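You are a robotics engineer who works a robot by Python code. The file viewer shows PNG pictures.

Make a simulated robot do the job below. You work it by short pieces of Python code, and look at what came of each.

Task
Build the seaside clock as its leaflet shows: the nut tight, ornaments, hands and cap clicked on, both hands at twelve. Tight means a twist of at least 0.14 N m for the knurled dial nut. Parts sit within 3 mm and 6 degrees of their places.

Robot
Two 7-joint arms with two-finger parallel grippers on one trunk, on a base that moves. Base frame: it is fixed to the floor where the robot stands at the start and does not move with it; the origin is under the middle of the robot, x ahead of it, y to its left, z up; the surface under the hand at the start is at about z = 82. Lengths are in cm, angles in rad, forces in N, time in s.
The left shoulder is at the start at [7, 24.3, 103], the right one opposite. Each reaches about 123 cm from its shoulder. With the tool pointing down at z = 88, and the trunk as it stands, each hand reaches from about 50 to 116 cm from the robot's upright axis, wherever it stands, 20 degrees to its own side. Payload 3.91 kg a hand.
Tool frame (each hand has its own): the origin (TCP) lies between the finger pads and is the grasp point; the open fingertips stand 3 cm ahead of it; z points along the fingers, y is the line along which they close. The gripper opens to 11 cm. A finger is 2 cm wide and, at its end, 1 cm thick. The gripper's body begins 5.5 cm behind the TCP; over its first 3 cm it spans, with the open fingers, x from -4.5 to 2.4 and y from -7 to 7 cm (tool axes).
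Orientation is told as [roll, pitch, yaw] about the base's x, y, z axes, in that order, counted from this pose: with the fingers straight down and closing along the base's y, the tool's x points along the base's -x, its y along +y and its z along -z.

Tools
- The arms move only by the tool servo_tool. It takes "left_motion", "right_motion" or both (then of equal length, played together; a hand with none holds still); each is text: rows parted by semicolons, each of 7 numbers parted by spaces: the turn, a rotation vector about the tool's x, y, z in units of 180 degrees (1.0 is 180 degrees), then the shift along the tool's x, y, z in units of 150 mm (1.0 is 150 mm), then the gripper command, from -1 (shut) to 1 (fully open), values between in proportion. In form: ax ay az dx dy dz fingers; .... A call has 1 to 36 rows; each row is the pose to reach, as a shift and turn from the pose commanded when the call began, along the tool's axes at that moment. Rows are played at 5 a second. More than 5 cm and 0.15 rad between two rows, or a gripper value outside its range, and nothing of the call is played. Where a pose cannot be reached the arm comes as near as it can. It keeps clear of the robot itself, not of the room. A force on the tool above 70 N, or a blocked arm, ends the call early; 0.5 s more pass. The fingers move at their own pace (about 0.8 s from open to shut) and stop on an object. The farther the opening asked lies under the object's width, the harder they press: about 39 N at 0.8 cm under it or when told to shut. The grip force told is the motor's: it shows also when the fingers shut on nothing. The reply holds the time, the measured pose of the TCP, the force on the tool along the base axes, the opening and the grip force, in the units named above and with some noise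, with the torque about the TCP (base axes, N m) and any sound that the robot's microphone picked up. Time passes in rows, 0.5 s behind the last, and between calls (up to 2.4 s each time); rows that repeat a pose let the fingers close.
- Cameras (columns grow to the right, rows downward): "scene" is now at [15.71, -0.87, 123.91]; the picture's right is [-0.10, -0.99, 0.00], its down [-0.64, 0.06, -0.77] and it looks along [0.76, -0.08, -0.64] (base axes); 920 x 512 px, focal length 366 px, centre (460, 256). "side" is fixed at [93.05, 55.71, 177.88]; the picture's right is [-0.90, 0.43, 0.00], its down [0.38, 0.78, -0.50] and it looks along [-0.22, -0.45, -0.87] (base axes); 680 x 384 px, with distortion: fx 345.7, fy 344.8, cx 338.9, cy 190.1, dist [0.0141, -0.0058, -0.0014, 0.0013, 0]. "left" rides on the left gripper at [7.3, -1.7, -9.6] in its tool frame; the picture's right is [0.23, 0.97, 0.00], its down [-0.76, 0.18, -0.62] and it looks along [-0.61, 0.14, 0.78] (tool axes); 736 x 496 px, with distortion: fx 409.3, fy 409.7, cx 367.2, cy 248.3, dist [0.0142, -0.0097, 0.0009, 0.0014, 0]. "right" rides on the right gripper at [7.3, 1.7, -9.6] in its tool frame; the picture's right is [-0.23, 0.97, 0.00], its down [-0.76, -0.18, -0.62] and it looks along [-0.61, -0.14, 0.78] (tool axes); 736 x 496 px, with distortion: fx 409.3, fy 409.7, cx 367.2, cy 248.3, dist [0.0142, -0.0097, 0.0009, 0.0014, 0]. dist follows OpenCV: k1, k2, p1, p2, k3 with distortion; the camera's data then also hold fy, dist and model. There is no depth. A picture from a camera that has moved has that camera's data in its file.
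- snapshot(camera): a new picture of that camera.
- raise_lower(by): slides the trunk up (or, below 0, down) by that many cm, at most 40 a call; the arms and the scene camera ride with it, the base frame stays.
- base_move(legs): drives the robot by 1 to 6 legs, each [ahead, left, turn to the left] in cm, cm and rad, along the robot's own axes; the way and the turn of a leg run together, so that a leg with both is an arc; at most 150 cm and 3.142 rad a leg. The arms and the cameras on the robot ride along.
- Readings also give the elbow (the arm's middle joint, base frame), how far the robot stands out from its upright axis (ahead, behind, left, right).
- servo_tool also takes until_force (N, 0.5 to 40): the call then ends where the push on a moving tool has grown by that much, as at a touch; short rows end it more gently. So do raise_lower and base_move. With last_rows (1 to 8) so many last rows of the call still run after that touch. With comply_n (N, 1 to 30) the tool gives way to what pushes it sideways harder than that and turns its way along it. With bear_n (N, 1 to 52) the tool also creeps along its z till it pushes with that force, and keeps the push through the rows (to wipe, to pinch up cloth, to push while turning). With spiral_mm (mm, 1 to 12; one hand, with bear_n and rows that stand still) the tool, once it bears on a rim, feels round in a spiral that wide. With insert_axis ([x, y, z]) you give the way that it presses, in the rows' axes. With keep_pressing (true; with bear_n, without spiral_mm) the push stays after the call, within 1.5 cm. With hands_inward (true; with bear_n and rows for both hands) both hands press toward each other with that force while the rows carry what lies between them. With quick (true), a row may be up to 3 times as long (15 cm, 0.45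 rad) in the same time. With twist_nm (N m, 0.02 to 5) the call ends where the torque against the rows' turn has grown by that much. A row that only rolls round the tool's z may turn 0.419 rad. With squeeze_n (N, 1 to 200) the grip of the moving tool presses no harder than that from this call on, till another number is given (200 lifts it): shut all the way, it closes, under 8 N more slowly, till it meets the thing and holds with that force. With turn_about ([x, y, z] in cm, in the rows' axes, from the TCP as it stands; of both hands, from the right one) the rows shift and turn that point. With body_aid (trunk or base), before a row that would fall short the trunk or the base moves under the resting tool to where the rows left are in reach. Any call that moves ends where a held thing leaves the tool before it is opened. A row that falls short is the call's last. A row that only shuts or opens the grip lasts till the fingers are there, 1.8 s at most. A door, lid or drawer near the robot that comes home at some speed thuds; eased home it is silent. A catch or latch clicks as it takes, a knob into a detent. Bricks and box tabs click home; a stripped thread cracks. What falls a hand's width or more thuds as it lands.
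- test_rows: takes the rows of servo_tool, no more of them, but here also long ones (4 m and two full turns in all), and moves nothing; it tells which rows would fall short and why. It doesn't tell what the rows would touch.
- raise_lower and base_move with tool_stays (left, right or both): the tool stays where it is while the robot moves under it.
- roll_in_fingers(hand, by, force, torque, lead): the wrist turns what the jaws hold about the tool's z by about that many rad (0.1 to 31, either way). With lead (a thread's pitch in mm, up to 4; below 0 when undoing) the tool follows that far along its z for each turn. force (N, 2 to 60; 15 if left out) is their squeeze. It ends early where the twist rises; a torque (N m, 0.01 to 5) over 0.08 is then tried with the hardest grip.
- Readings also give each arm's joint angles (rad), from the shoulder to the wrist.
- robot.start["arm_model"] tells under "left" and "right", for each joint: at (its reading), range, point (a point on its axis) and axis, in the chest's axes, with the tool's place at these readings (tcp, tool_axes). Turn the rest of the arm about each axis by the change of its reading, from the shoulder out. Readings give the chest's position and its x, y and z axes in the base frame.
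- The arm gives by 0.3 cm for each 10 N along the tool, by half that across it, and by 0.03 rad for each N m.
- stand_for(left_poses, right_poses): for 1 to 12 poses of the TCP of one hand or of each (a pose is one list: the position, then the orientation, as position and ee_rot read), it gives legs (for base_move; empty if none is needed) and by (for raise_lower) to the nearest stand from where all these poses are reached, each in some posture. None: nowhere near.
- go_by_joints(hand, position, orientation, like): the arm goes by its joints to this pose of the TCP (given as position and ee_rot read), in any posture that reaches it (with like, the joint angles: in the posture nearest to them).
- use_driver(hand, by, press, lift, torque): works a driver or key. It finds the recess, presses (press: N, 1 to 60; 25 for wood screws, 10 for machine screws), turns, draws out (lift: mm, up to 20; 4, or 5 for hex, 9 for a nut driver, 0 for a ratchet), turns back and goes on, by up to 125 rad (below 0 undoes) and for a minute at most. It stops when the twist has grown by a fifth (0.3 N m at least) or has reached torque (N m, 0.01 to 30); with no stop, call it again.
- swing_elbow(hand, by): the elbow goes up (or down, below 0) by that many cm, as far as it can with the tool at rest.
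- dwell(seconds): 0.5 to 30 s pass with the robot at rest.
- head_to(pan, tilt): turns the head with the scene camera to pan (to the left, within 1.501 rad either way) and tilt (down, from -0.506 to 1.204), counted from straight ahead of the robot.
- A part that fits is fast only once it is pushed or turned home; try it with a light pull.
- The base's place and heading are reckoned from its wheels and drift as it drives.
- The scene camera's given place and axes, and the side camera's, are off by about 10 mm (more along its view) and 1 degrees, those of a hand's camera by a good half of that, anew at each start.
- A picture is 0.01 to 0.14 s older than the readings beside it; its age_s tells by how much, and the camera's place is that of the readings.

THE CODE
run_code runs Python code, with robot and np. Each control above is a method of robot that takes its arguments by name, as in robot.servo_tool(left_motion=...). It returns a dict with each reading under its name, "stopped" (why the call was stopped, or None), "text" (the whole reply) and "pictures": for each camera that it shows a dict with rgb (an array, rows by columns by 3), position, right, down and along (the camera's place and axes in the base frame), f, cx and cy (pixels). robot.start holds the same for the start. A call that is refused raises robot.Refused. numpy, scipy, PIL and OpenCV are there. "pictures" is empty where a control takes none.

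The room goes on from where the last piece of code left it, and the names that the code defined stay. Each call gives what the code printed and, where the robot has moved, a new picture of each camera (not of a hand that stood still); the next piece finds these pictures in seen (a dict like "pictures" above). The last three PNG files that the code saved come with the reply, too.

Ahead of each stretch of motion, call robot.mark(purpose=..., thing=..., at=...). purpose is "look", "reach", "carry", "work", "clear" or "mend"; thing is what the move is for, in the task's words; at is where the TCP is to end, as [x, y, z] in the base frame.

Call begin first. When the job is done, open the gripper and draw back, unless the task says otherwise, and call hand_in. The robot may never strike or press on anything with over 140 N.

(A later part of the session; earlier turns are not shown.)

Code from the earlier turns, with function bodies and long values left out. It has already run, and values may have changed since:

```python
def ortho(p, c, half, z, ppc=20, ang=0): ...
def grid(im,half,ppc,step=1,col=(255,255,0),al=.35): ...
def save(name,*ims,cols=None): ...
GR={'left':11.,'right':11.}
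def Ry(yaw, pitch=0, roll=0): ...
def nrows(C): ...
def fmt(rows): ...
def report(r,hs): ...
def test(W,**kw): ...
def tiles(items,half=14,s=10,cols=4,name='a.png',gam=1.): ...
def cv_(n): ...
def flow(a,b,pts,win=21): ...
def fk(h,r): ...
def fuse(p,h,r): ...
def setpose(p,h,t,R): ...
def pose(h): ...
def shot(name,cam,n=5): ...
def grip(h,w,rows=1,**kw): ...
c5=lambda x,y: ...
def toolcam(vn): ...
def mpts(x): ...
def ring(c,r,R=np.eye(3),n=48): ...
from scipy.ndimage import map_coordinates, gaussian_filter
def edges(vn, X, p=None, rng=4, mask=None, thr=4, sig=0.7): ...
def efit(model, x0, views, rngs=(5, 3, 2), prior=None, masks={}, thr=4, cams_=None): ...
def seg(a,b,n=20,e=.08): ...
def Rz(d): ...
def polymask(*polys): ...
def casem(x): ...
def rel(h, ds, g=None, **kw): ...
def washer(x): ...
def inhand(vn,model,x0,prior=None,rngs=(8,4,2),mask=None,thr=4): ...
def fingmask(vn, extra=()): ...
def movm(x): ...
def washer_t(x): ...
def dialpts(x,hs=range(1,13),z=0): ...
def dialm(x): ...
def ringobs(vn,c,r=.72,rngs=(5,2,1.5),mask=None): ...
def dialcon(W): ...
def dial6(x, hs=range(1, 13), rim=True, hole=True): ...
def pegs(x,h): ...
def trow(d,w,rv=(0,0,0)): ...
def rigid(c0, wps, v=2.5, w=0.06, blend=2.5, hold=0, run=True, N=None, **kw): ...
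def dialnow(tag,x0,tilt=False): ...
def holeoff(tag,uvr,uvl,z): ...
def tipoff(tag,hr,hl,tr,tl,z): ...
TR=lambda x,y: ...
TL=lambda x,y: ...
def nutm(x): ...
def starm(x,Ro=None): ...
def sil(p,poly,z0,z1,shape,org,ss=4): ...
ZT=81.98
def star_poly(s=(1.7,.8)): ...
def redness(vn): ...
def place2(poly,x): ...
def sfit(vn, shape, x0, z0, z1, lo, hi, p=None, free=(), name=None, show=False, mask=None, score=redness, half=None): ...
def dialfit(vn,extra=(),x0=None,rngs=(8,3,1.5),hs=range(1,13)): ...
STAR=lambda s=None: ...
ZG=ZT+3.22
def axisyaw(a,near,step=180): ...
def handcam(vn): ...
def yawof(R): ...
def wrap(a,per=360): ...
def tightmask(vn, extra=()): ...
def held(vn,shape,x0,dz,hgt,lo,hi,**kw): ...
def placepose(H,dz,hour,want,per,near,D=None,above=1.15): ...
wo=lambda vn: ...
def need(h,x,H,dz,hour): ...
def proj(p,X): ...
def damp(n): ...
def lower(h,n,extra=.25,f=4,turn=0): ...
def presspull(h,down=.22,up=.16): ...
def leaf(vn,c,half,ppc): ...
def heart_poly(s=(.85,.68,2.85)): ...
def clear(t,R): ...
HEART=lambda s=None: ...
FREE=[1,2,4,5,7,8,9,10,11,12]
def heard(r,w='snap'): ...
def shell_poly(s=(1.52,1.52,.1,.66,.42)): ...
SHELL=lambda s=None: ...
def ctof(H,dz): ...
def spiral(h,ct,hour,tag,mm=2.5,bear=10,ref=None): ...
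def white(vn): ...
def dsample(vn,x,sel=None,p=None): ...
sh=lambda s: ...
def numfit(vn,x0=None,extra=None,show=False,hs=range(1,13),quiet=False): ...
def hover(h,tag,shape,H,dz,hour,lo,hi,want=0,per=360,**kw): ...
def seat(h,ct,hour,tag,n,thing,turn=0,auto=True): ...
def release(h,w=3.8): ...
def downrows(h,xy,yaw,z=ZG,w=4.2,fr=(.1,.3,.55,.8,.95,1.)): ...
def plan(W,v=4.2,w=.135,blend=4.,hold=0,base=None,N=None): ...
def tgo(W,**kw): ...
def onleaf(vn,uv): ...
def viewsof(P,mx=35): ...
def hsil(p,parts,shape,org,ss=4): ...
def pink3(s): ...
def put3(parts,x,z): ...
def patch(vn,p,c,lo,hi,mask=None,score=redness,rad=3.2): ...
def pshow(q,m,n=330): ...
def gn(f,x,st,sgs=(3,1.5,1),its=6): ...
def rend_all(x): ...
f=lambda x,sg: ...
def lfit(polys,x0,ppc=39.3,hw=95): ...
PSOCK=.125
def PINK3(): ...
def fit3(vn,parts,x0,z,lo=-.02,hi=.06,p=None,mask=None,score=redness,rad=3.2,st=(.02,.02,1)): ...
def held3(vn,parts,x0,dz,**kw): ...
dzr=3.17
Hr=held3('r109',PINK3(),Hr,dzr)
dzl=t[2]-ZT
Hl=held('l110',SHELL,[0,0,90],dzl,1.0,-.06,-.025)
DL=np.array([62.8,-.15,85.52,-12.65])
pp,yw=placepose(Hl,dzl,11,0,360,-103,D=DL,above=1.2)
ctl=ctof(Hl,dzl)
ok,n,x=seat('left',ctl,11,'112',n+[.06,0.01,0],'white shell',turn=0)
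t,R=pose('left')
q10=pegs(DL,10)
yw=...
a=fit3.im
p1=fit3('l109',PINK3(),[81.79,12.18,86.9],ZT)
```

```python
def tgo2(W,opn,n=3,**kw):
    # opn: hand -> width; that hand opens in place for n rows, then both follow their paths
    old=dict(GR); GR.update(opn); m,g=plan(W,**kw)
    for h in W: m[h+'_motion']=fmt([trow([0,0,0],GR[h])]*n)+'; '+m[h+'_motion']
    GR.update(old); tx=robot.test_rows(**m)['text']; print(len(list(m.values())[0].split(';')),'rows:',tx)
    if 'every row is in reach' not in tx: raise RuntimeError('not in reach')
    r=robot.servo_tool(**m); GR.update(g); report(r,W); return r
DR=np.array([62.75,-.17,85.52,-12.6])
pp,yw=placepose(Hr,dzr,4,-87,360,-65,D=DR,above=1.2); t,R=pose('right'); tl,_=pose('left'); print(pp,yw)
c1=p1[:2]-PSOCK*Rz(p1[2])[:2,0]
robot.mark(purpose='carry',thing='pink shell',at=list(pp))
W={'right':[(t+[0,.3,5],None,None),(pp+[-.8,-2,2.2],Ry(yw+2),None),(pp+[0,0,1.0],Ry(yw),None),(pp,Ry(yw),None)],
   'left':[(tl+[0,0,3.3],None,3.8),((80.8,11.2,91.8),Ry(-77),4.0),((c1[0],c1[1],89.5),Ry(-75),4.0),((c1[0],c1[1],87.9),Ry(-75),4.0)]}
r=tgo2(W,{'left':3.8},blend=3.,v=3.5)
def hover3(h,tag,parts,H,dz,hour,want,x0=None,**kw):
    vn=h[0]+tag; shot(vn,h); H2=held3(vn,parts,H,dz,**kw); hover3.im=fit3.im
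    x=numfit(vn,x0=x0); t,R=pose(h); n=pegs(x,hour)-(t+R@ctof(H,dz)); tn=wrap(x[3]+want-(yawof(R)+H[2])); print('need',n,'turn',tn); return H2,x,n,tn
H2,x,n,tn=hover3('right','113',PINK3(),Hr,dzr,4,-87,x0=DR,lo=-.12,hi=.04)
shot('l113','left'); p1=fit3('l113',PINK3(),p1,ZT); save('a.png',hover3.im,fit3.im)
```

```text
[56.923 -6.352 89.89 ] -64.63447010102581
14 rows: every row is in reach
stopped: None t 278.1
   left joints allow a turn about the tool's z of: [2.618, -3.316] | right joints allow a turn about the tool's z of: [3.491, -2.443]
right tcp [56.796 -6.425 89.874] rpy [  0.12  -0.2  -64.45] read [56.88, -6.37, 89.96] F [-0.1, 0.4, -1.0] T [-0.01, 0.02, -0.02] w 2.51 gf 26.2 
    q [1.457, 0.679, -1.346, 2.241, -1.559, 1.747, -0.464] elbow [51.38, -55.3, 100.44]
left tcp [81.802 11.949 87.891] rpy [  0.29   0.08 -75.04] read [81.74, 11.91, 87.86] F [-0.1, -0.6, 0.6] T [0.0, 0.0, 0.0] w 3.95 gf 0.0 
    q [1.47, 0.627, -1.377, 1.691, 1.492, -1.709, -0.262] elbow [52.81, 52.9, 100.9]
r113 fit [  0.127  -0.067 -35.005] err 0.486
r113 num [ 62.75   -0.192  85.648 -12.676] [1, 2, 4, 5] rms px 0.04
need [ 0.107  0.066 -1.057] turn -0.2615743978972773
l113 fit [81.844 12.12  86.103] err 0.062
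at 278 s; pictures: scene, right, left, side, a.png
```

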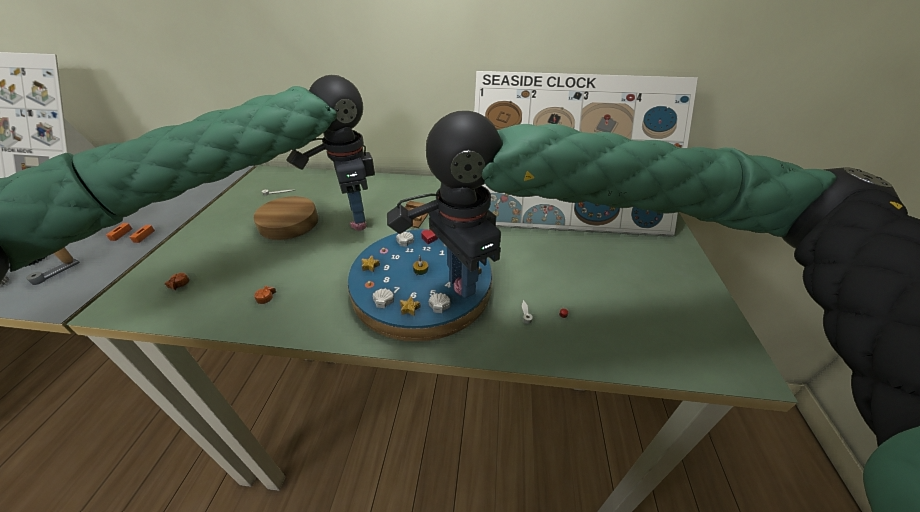

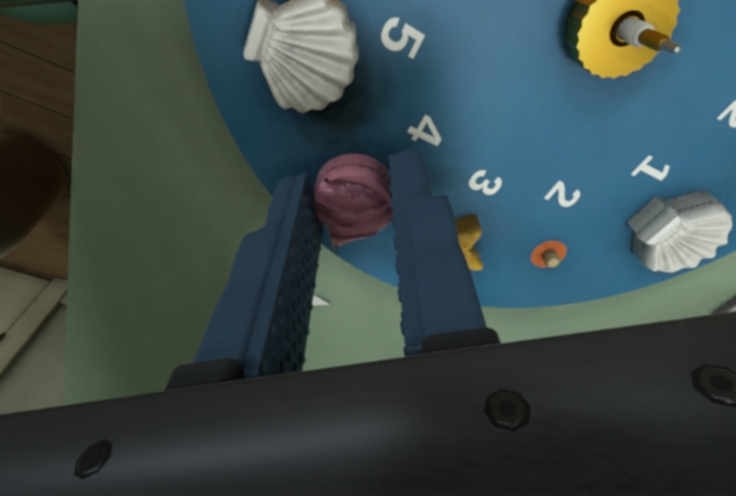

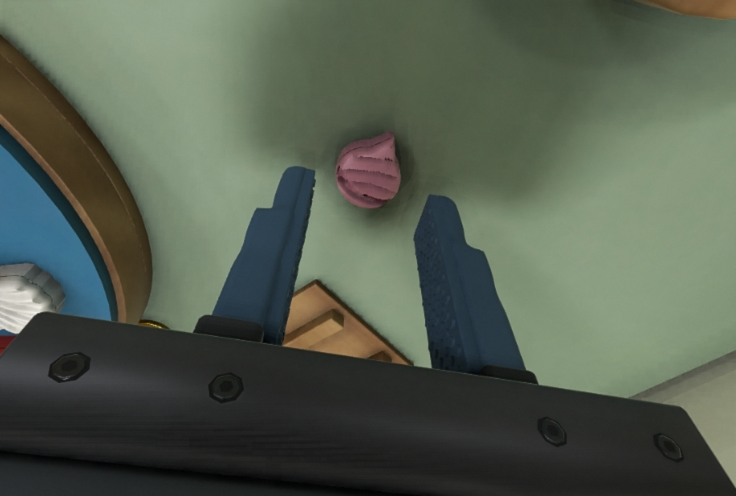

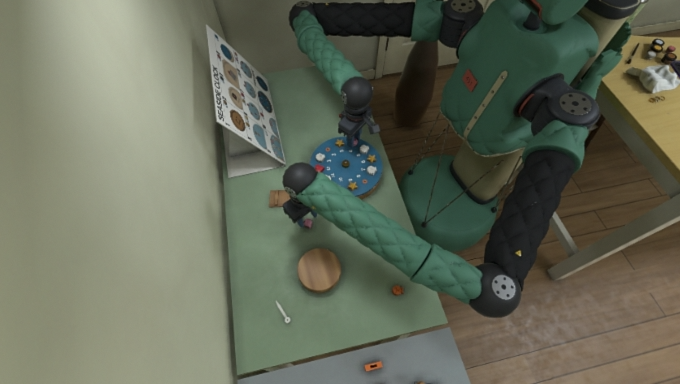

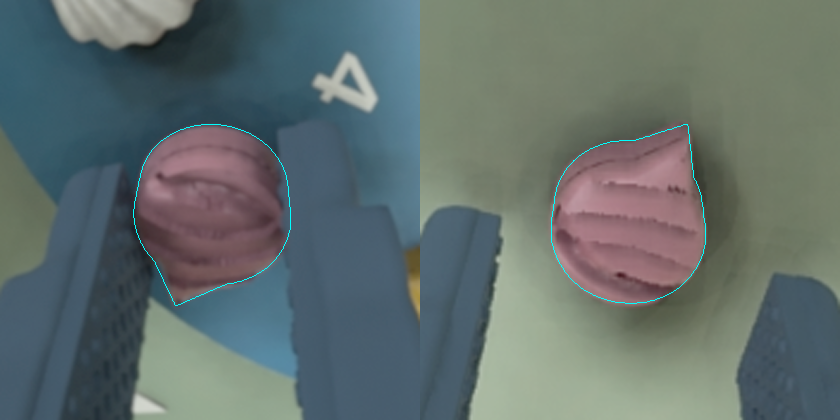

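```python
ctr=ctof(Hr,dzr); seat.x=x
ok,n,x=seat('right',ctr,4,'114',n+[.03,-.03,0],'pink shell',turn=0); print(ok)
```

```text
stopped: stopped in row 5 (right hand): the force on the tool changed by as much as was asked; the commanded pose now lies on the row's line, as far along as the tool got t 279.5
   right joints allow a turn about the tool's z of: [3.491, -2.443] | stopped in row 5 (right hand): the force on the tool changed by as much as was asked; the commanded pose now lies on the row's line, as far along as the tool got
right tcp [57.027 -6.374 89.328] rpy [  0.12  -0.23 -64.45] read [56.97, -6.35, 89.34] F [0.0, -0.8, 1.5] T [0.02, 0.02, 0.0] w 2.51 gf 25.9 
    q [1.452, 0.679, -1.349, 2.239, -1.567, 1.744, -0.469] elbow [51.03, -55.22, 100.59]
r114a num [ 62.805  -0.152  85.558 -12.684] [1, 2, 5] rms px 0.03
need [-0.071  0.058 -0.6  ]
stopped: stopped in row 2 (right hand): it sank and bears again, or is held from two sides; the commanded pose is now the measured one t 283.2
   right joints allow a turn about the tool's z of: [3.491, -2.443] | the right tool went since the first touch: [0.02, 0.19, -0.56] | heard: snap | stopped in row 2 (right hand): it sank and bears again, or is held from two sides; the commanded pose is now the measured one
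right tcp [56.91  -6.283 88.745] rpy [ -0.1   -0.02 -64.45] read [56.93, -6.23, 88.8] F [0.0, 0.6, 1.1] T [0.02, -0.04, 0.02] w 2.51 gf 26.6 
    q [1.442, 0.677, -1.353, 2.238, -1.574, 1.74, -0.469] elbow [51.19, -55.28, 99.69]
r114b num [ 62.752  -0.28   85.56  -12.845] [1, 2, 5] rms px 0.01
need [-0.008 -0.15  -0.015]
True
at 283 s; pictures: scene, right, side
```

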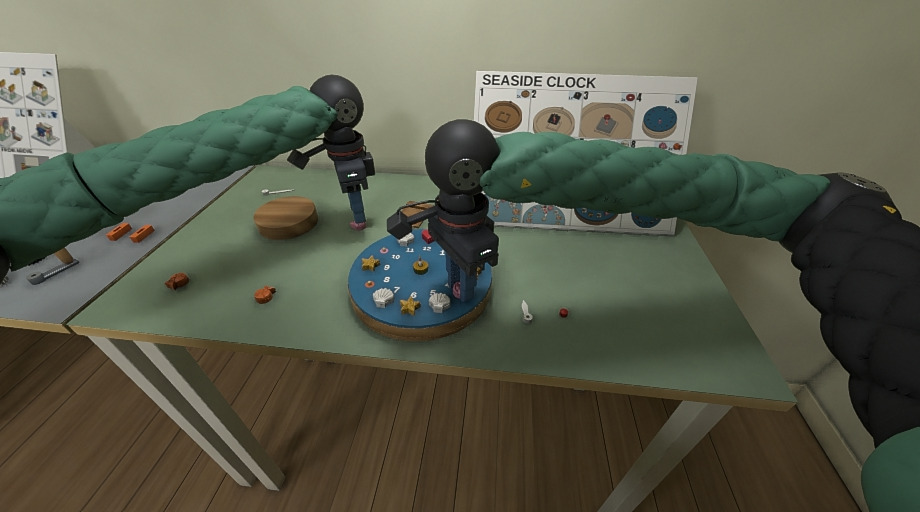

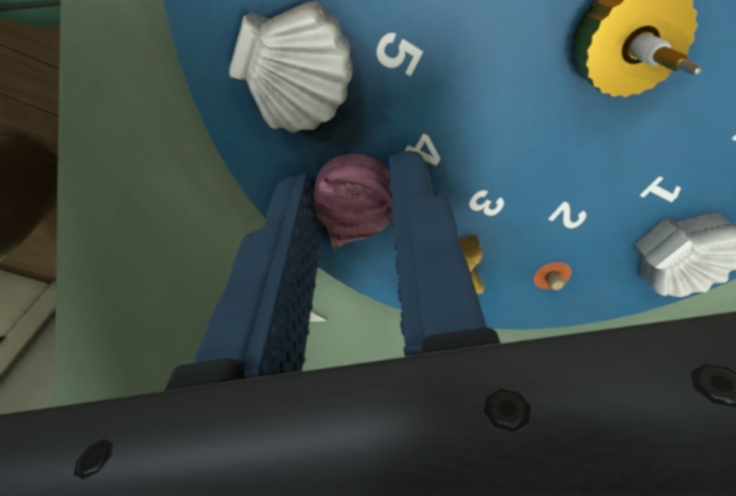

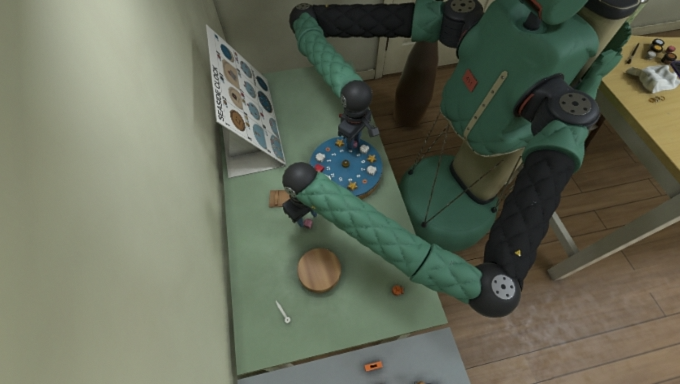

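```python
FREE.remove(4); PSOCK=.28
o=viewsof([53.3,-16.2,82.4],40); print(o)
vs=[v[1] for v in o][:8]
tiles([(v,proj(cv_(v),[55,-16.2,82.4])[0]) for v in vs],half=80,s=3,cols=3,gam=.8)
save('b.png',*[grid(ortho(cv_(v),(55,-16.2),3.5,ZT+.35,ppc=60),3.5,60,1,al=.2) for v in vs],cols=3)
```

```text
[(20.2, 'r46', -101, 41), (20.2, 'r47', -101, 41), (21.3, 'r45', -101, 39), (30.1, 'l108', -131, 53)]
at 283 s; pictures: a.png, b.png
```

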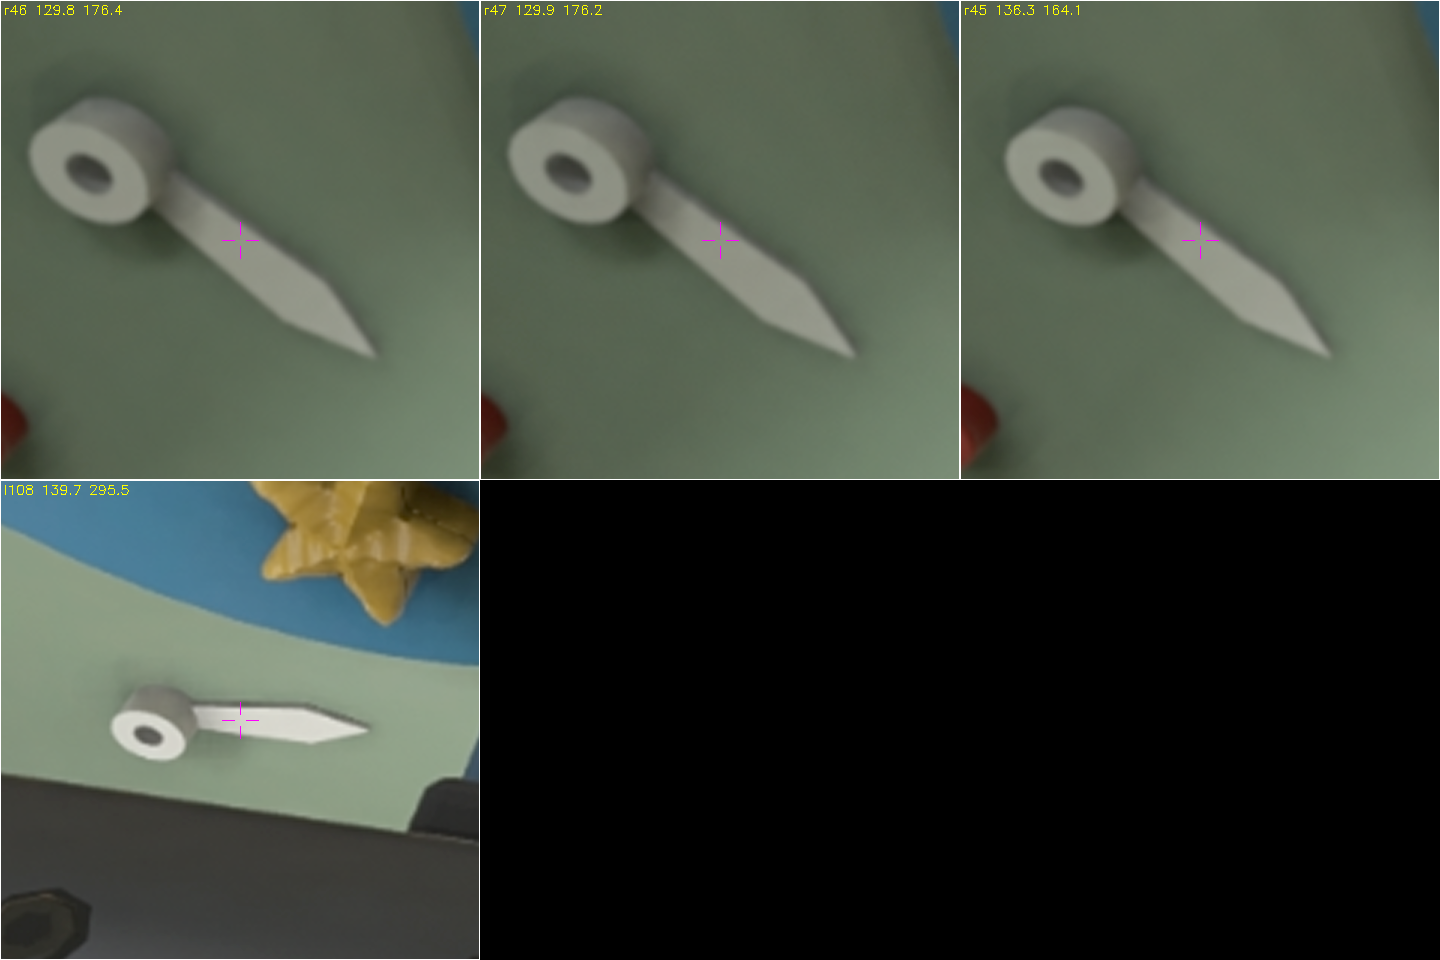

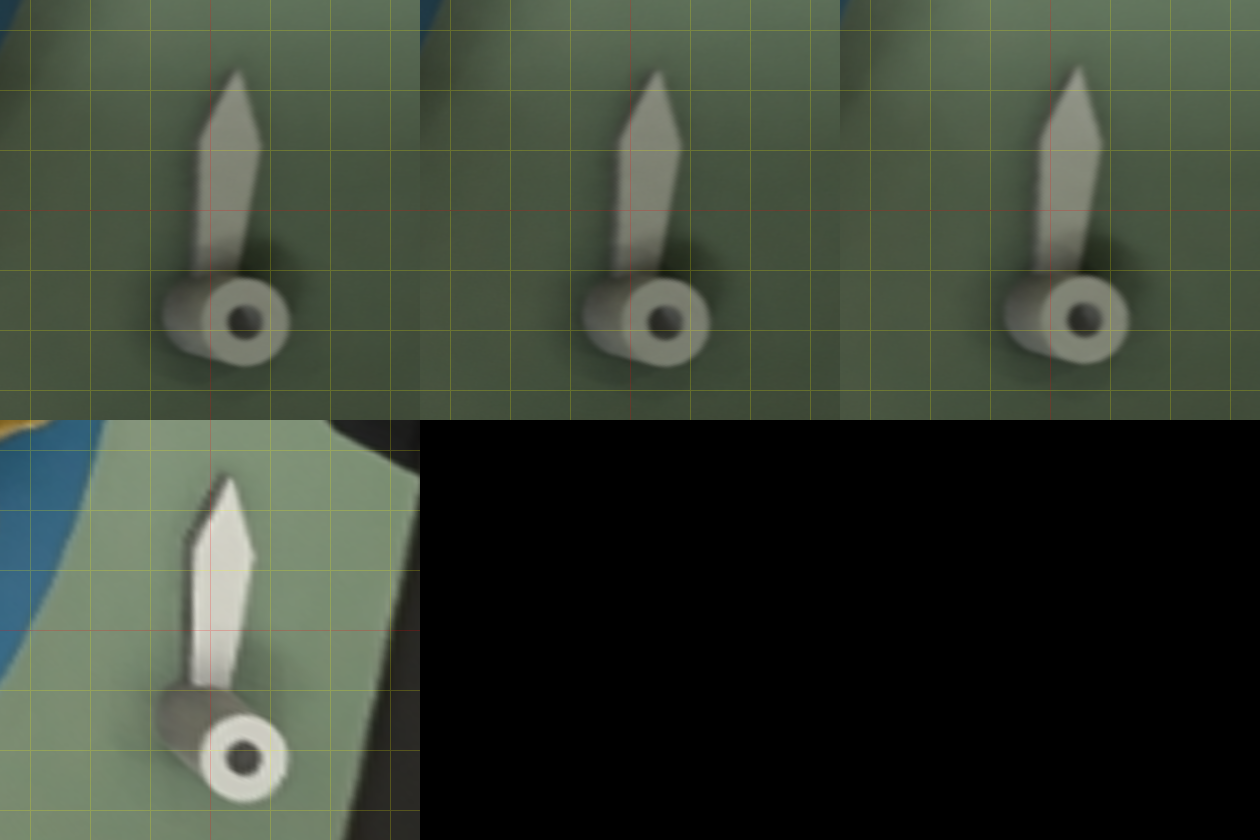

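```python
t,R=pose('right'); c1=p1[:2]-.125*Rz(p1[2])[:2,0]
robot.mark(purpose='clear',thing='pink shell',at=[53,-27.5,92])
GR['right']=3.2; W={'right':[(t+[0,0,3.5],None,3.2),((53,-27.5,92),Ry(-8),3.0)]}; m,g=plan(W,blend=3.)
rr=fmt([trow([0,0,0],3.2)]*3)+'; '+m['right_motion']; N=len(rr.split(';'))
rows=downrows('left',c1,-75,w=4.0); last=rows[-1].copy(); last[6]=2*1.5/11-1; rows=rows+[rows[-1]]; rows+=[last]*(N-len(rows)); print(N,robot.test_rows(right_motion=rr,left_motion=fmt(rows))['text'])
r=robot.servo_tool(right_motion=rr,left_motion=fmt(rows)); GR.update(g); GR['left']=1.5; report(r,['left','right'])
shot('l115','left'); t,R=pose('left'); dzl=t[2]-ZT; Hl=held3('l115',PINK3(),[-.27,.09,162],dzl); print(dzl); save('a.png',fit3.im); shot('r115','right')
```

```text
13 every row is in reach
stopped: None t 287.0
   left joints allow a turn about the tool's z of: [2.618, -3.316] | right joints allow a turn about the tool's z of: [4.712, -1.222]
left tcp [81.887 11.935 85.105] rpy [  0.11   0.09 -75.06] read [81.87, 11.92, 85.08] F [0.5, 0.3, 0.6] T [-0.04, -0.02, 0.01] w 2.54 gf 26.4 
    q [1.435, 0.627, -1.388, 1.684, 1.464, -1.681, -0.271] elbow [52.36, 52.84, 99.55]
right tcp [ 53.055 -27.515  92.063] rpy [ 0.3   0.18 -8.28] read [53.04, -27.47, 92.11] F [0.6, 0.3, 0.0] T [0.03, 0.03, 0.02] w 3.03 gf 0.1 
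    q [1.393, 1.152, -1.21, 2.381, -1.48, 1.752, -1.775] elbow [32.02, -72.19, 102.21]
l115 fit [ -0.522   0.091 160.458] err 0.044
3.1247858897214513
at 287 s; pictures: scene, right, left, side, a.png
```

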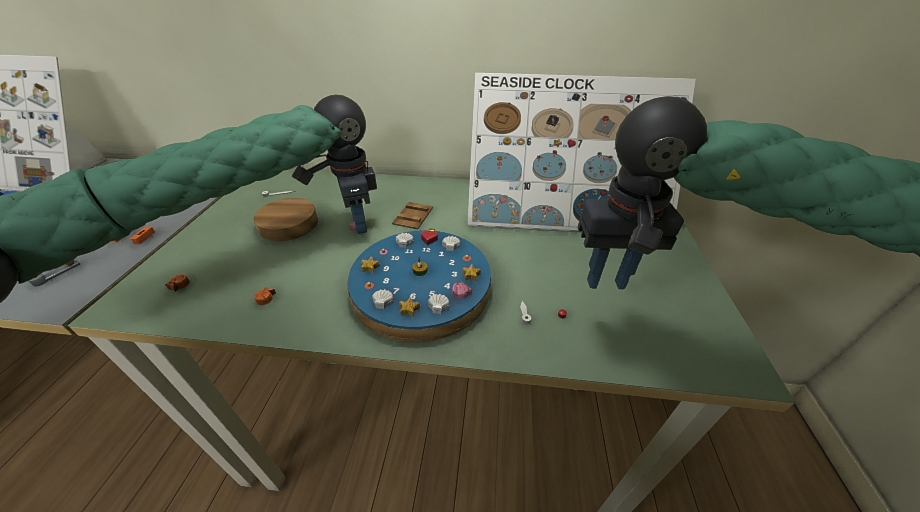

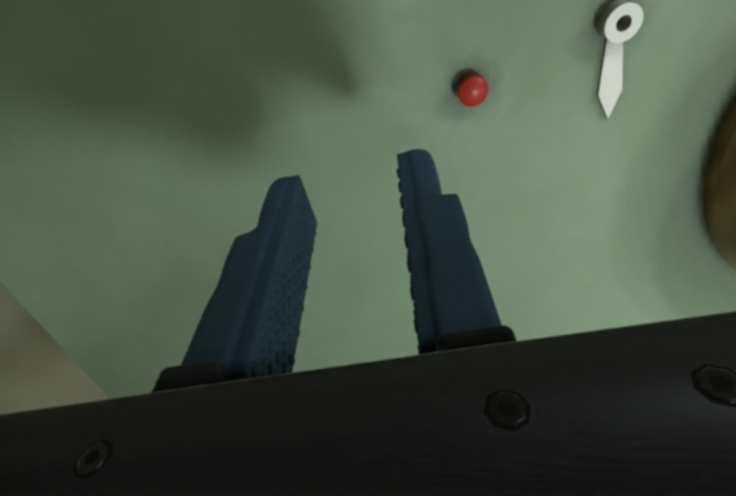

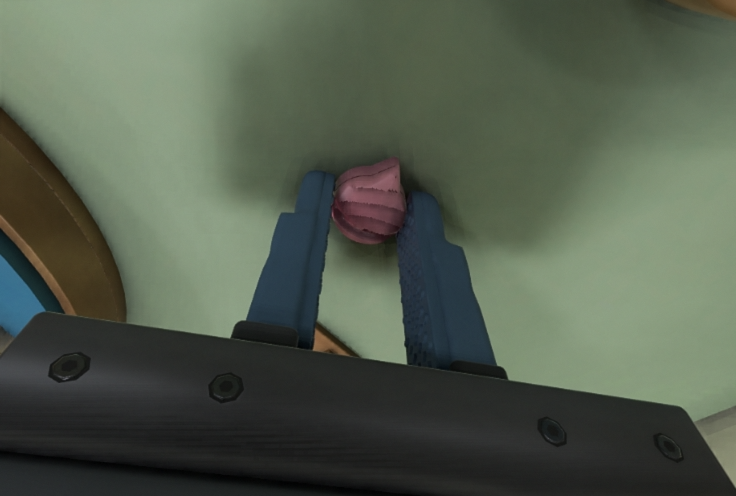

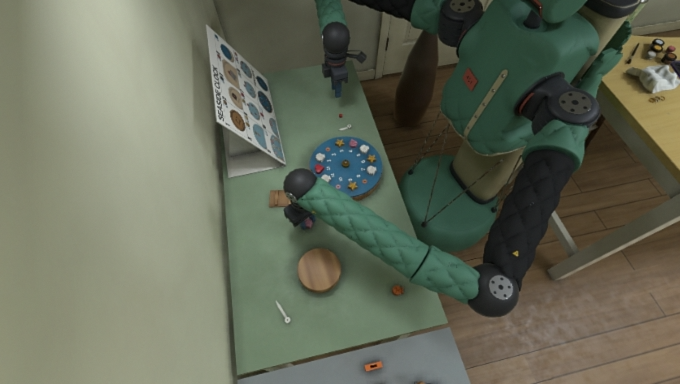

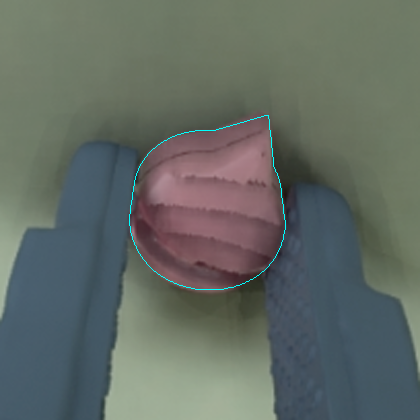

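```python
DL=np.array([62.8,-.15,85.52,-12.8]); dzl=3.15; Hl=held3('l115',PINK3(),Hl,dzl)
pp,yw=placepose(Hl,dzl,10,-87,360,100,D=DL,above=1.3); t,R=pose('left'); print(pp,yw)
robot.mark(purpose='carry',thing='pink shell',at=list(pp))
r=tgo({'left':[(t+[-.3,-.1,5],Ry(-66),None),((75.5,9,92),Ry(15),None),(pp+[.5,.2,2.2],Ry(yw-5),None),(pp+[0,0,1.0],Ry(yw),None),(pp,Ry(yw),None)]},blend=3.)
H2,x,n,tn=hover3('left','116',PINK3(),Hl,dzl,10,-87,lo=-.12,hi=.04); save('a.png',hover3.im)
```

```text
l115 fit [ -0.507   0.093 160.324] err 0.047
[68.647  6.675 89.97 ] 99.87559884824384
25 rows: every row is in reach
stopped: None t 293.4
   left joints allow a turn about the tool's z of: [5.934, 0.0]
left tcp [68.531  6.846 90.055] rpy [ 0.13 -0.1  99.71] read [68.46, 6.87, 90.1] F [0.5, 0.9, 0.7] T [0.0, 0.02, 0.0] w 2.54 gf 27.2 
    q [1.972, 0.607, -1.955, 1.983, 1.815, -1.311, 3.019] elbow [50.14, 52.54, 121.82]
l116 fit [ -0.532   0.058 160.122] err 0.577
l116 num [ 62.89   -0.046  85.59  -12.753] [6, 7, 8, 9, 10, 11] rms px 0.08
need [ 0.211 -0.067 -1.314] turn 0.21534807160645641
at 293 s; pictures: scene, left, side, a.png
```

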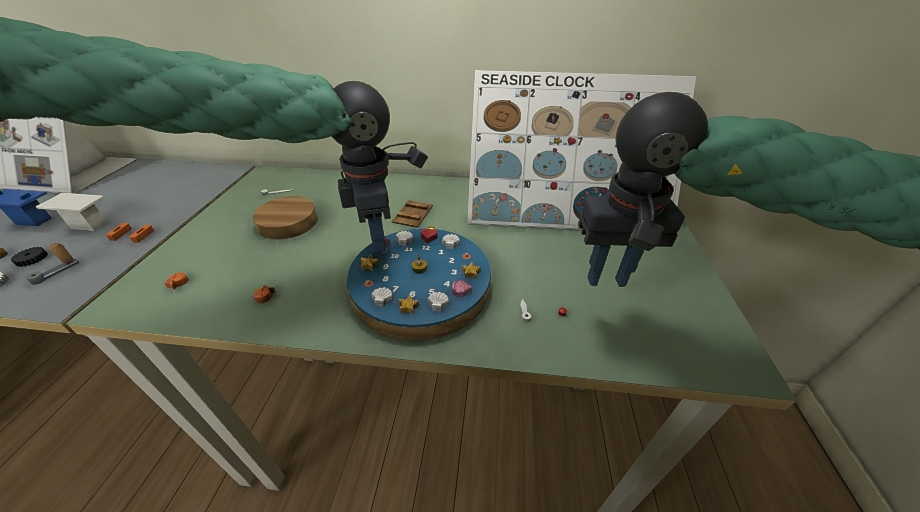

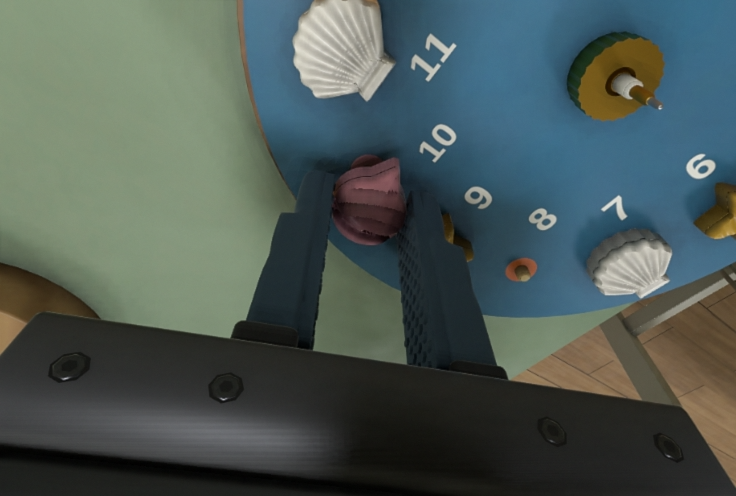

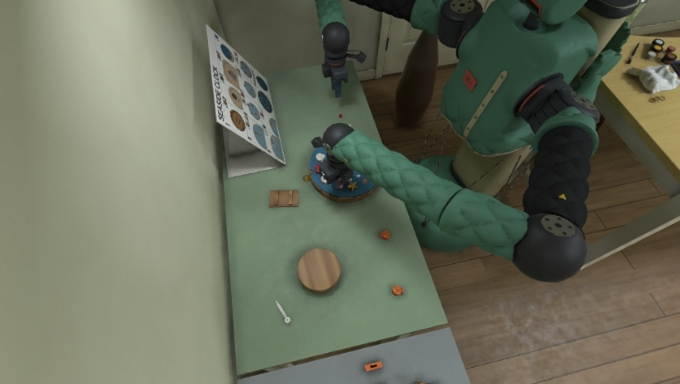

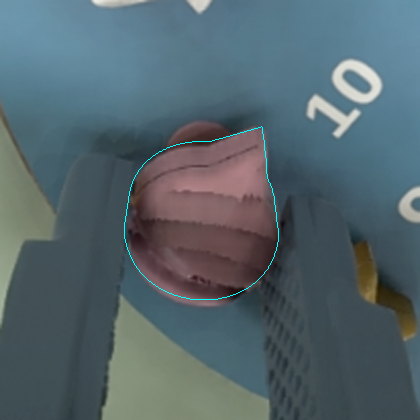

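```python
ctl=ctof(Hl,dzl); seat.x=x
ok,n,x=seat('left',ctl,10,'117',n+[-.04,-.02,0],'pink shell',turn=0); print(ok)
```

```text
stopped: stopped in row 6 (left hand): the force on the tool changed by as much as was asked; the commanded pose now lies on the row's line, as far along as the tool got t 295.1
   left joints allow a turn about the tool's z of: [5.934, 0.0] | stopped in row 6 (left hand): the force on the tool changed by as much as was asked; the commanded pose now lies on the row's line, as far along as the tool got
left tcp [68.555  6.73  89.101] rpy [ 0.12 -0.03 99.62] read [68.54, 6.68, 89.19] F [0.7, 0.2, 2.2] T [-0.02, -0.01, 0.0] w 2.54 gf 26.8 
    q [1.99, 0.595, -1.995, 1.983, 1.82, -1.276, 3.016] elbow [49.98, 51.65, 122.41]
l117a num [ 62.843  -0.16   85.483 -12.739] [6, 7, 8, 9, 10, 11] rms px 0.08
need [ 0.138 -0.059 -0.467]
stopped: stopped in row 2 (left hand): it sank and bears again, or is held from two sides; the commanded pose is now the measured one t 297.8
   left joints allow a turn about the tool's z of: [5.934, 0.0] | the left tool went since the first touch: [0.08, -0.05, -0.57] | heard: snap | stopped in row 2 (left hand): it sank and bears again, or is held from two sides; the commanded pose is now the measured one
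left tcp [68.542  6.649 88.532] rpy [ -0.14   0.04 100.  ] read [68.54, 6.65, 88.56] F [1.1, -0.3, 1.5] T [0.0, -0.04, -0.06] w 2.54 gf 26.6 
    q [1.981, 0.593, -1.995, 1.984, 1.808, -1.271, 3.028] elbow [50.24, 51.74, 121.77]
l117b num [ 62.792  -0.194  85.496 -12.061] [7, 8, 9, 10, 11] rms px 0.1
need [0.006 0.058 0.114]
True
at 298 s; pictures: scene, left, side
```

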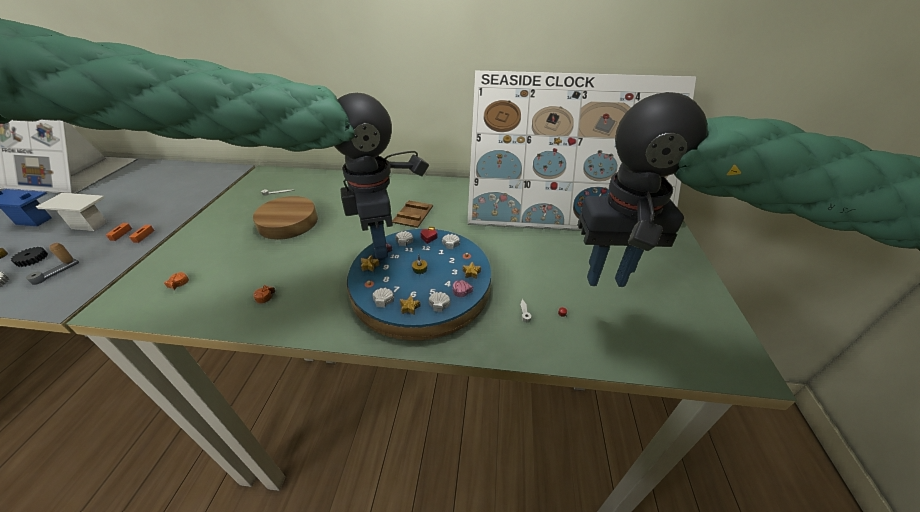

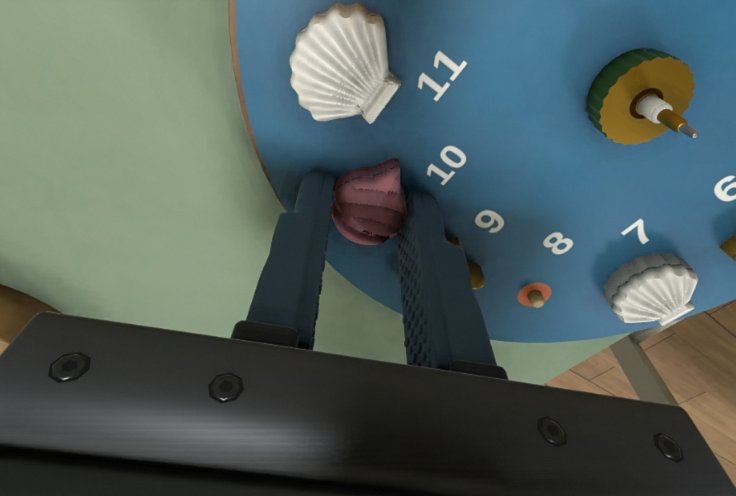

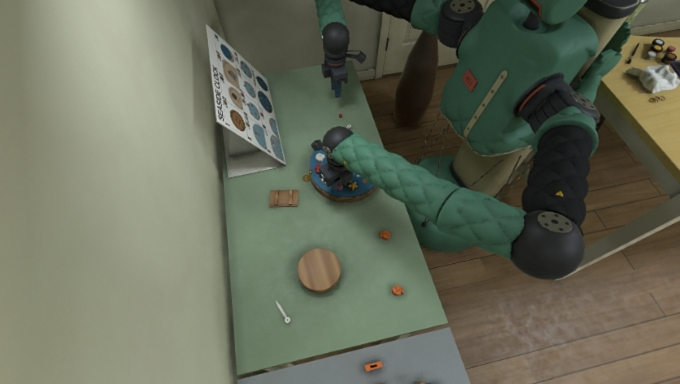

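```python
FREE.remove(10); DL[3]=-12.1
o1=viewsof([62.48,25.86,82.6],45); o2=viewsof([68.04,41.25,82.6],45); print(o1); print(o2)
it=[(v[1],proj(cv_(v[1]),[62.48,25.86,82.6])[0]) for v in o1[:6]]+[(v[1],proj(cv_(v[1]),[68.04,41.25,82.6])[0]) for v in o2[:6]]
if it: tiles(it,half=56,s=3,cols=4,gam=.7)
shot('sc118','scene',12)
save('b.png',*[grid(ortho(cv_(v),c,3,ZT+.6,ppc=60),3,60,1,al=.2) for v in ('sc118','sc105','sd50') for c in ((62.48,25.86),(68.04,41.25))],cols=2)
```

```text
[(41.8, 'l17', -24, 14), (42.0, 'l0', -24, 14), (42.0, 'l6', -24, 14)]
[(44.7, 'l17', 37, 25), (44.8, 'l0', 37, 25), (44.8, 'l6', 37, 25)]
at 298 s; pictures: a.png, b.png
```

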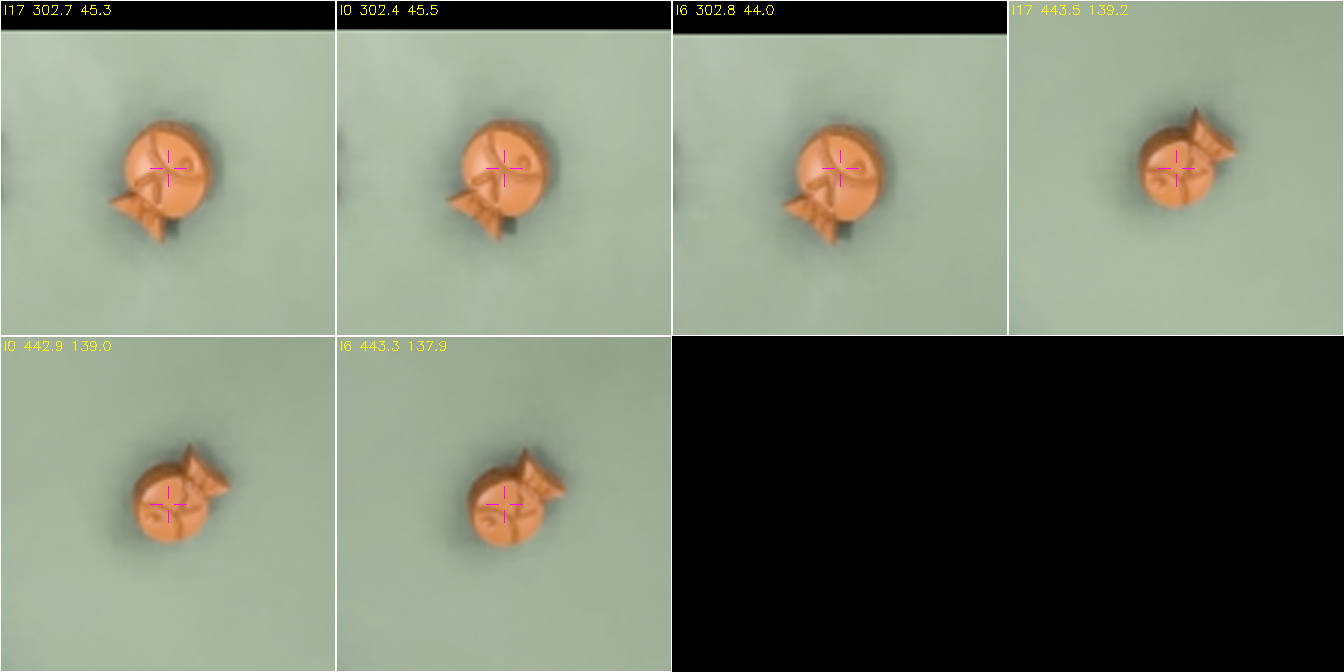

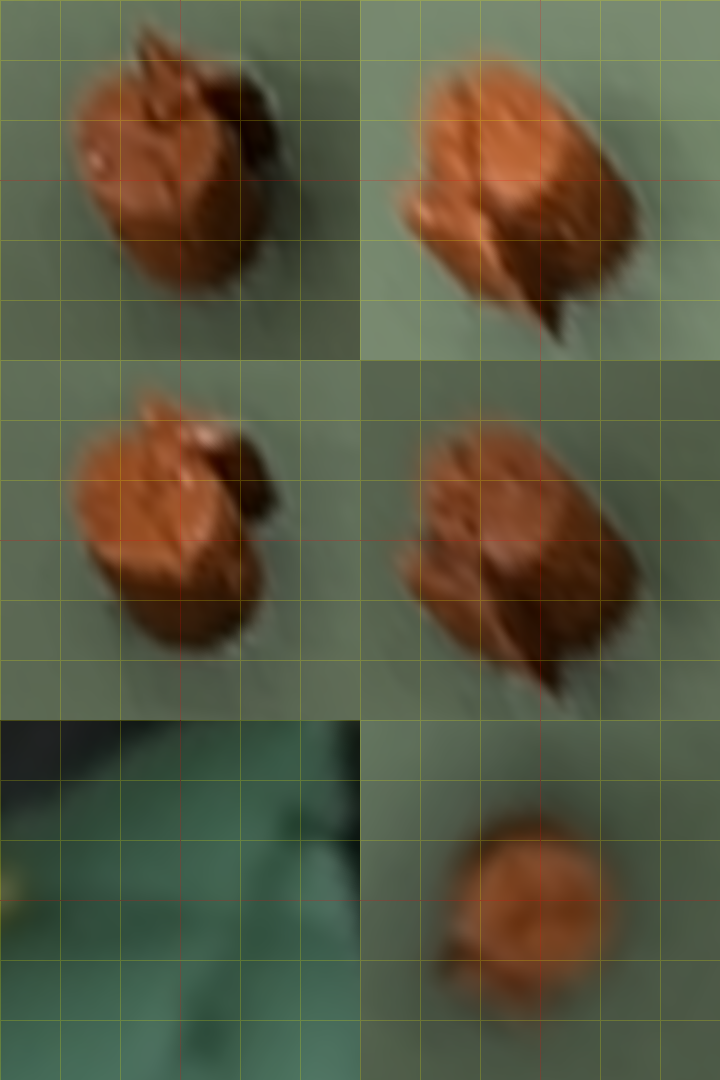

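```python
t,R=pose('left'); robot.mark(purpose='reach',thing='fish',at=[62.7,25.75,ZG])
W={'left':[(t+[0,0,3.4],None,3.2),((63.2,24,91.8),Ry(65),4.3),((62.7,25.75,89.6),Ry(62),4.3),((62.7,25.75,87.9),Ry(62),4.3)]}
r=tgo2(W,{'left':3.2},blend=3.,v=3.5)
shot('l118','left')
save('a.png',*[grid(ortho(cv_('l118'),(62.6,25.8),2.5,z,ppc=90),2.5,90,.5,al=.2) for z in (ZT,ZT+1.)])
```

```text
12 rows: every row is in reach
stopped: None t 301.6
   left joints allow a turn about the tool's z of: [5.061, -0.873]
left tcp [62.784 25.872 88.161] rpy [ 0.04 -0.14 61.75] read [62.82, 25.73, 88.24] F [0.8, 0.2, 0.0] T [-0.02, -0.01, -0.02] w 4.24 gf 0.0 
    q [2.009, 1.002, -2.026, 2.175, 1.71, -1.374, 2.183] elbow [36.71, 67.78, 116.95]
at 302 s; pictures: scene, left, side, a.png
```

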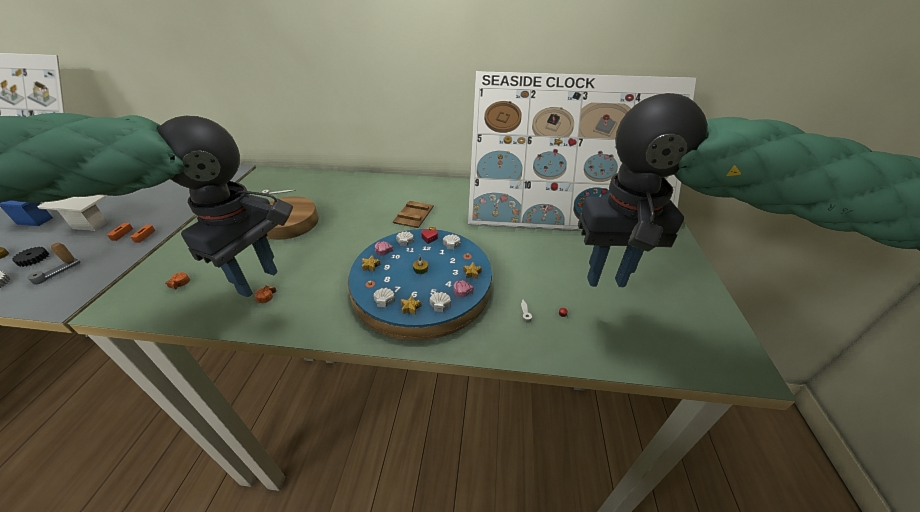

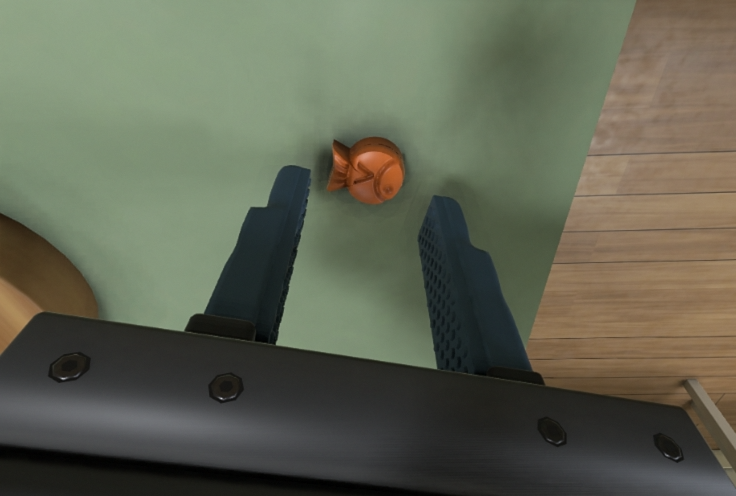

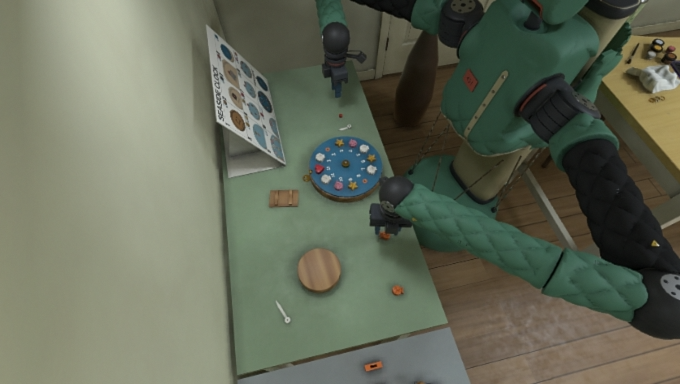

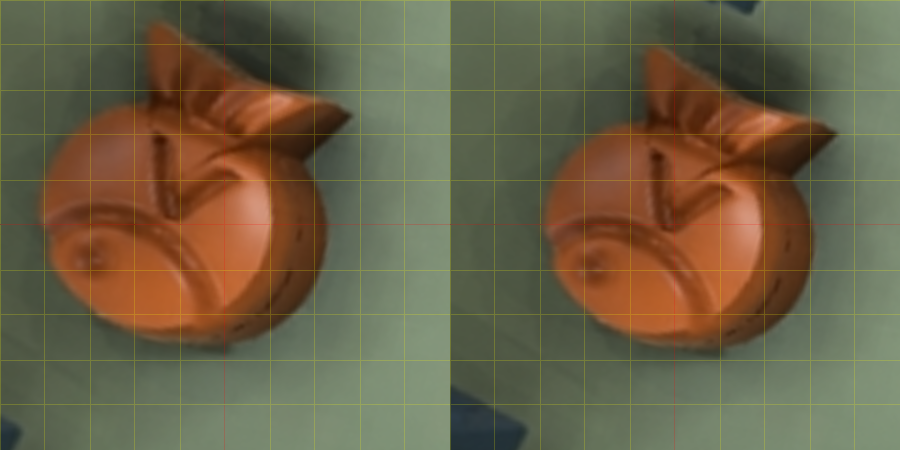

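```python
def fish3(s):
    r,ry,h1,h2,L,b,cn,h3,a=s; an=np.linspace(0,2*np.pi,48,endpoint=False); c=np.c_[r*np.cos(an),ry*np.sin(an)]
    body=[np.c_[c,0*an]]+[np.c_[c*np.cos(e),0*an+h1+(h2-h1)*np.sin(e)] for e in np.linspace(0,1.5,7)]; out=[np.vstack(body)]
    for sg in (1,-1):
        q=np.array([[.9,0],[.9,sg*a],[L,sg*b],[L-cn,0]]); out.append(np.vstack([np.c_[q,np.zeros(4)],np.c_[q,np.full(4,h3)]]))
    return out
Q=[patch(v,cv_(v),np.r_[c,82.5],.03,.17,mask=fingmask(v)) for v,c in (('l118',[62.6,25.8]),('l17',[62.48,25.86]),('l17',[68.04,41.25]),('l6',[68.04,41.25]))]
def rend_all(x): return [hsil(q['p'],put3(fish3(x[:9]),np.r_[x[11+2*i:13+2*i],x[9] if i<2 else x[10]],ZT),q['M'].shape,q['org']) for i,q in enumerate(Q)]
f=lambda x,sg:np.concatenate([gaussian_filter((m-q['M'])*q['Wt'],sg).ravel() for m,q in zip(rend_all(x),Q)])
x0=np.r_[1.2,1.2,1.,1.3,1.85,.93,.15,.9,.3,-26,150,62.5,25.9,62.48,25.86,68.04,41.25,68.04,41.25]
xf=gn(f,x0,[.02]*9+[1,1]+[.02]*8); print(xf)
save('a.png',*[pshow(q,m,420) for q,m in zip(Q,rend_all(xf))],cols=2)
```

```text
[  1.245   1.273   0.974   1.495   1.794   0.872   0.152   1.182   0.525 -24.448 152.229  62.552  25.952  62.575  25.885  68.075  41.304  68.169
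  41.39 ]
at 302 s; pictures: a.png
```

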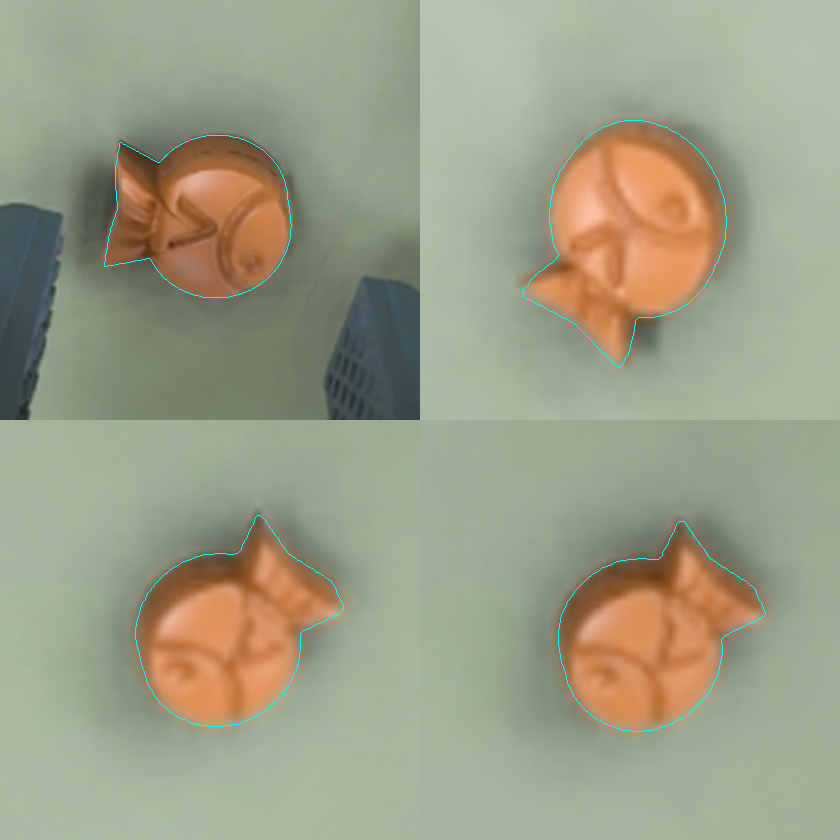

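```python
FS=xf[:9].copy()
def FISH3(): return [P_-[.275,0,0] for P_ in fish3(FS)]
f2=fit3('l118',FISH3(),[62.8,25.84,-24.4],ZT,lo=.03,hi=.17)
rows=downrows('left',f2[:2]+[.04,.05],f2[2]+90,z=85.32,w=4.3); last=rows[-1].copy(); last[6]=2*1.8/11-1
r=robot.servo_tool(left_motion=fmt(rows+[rows[-1],last,last,last])); GR['left']=1.8; report(r,['left'])
shot('l119','left'); t,R=pose('left'); dzl=t[2]-ZT; Hl=held3('l119',FISH3(),[0,0,-90],dzl,lo=.03,hi=.17); print(dzl); save('a.png',fit3.im)
```

```text
l118 fit [ 62.802  25.838 -24.426] err 0.017
stopped: None t 304.4
   left joints allow a turn about the tool's z of: [5.236, -0.698]
left tcp [62.789 25.761 85.036] rpy [ 0.14  0.27 65.81] read [62.73, 25.71, 85.0] F [1.0, 0.3, -0.1] T [-0.01, -0.03, 0.0] w 2.94 gf 26.6 
    q [1.984, 0.995, -2.059, 2.175, 1.677, -1.332, 2.26] elbow [37.27, 68.0, 115.6]
l119 fit [  0.095  -0.044 -90.279] err 0.013
3.0555750977033966
at 304 s; pictures: scene, left, side, a.png
```

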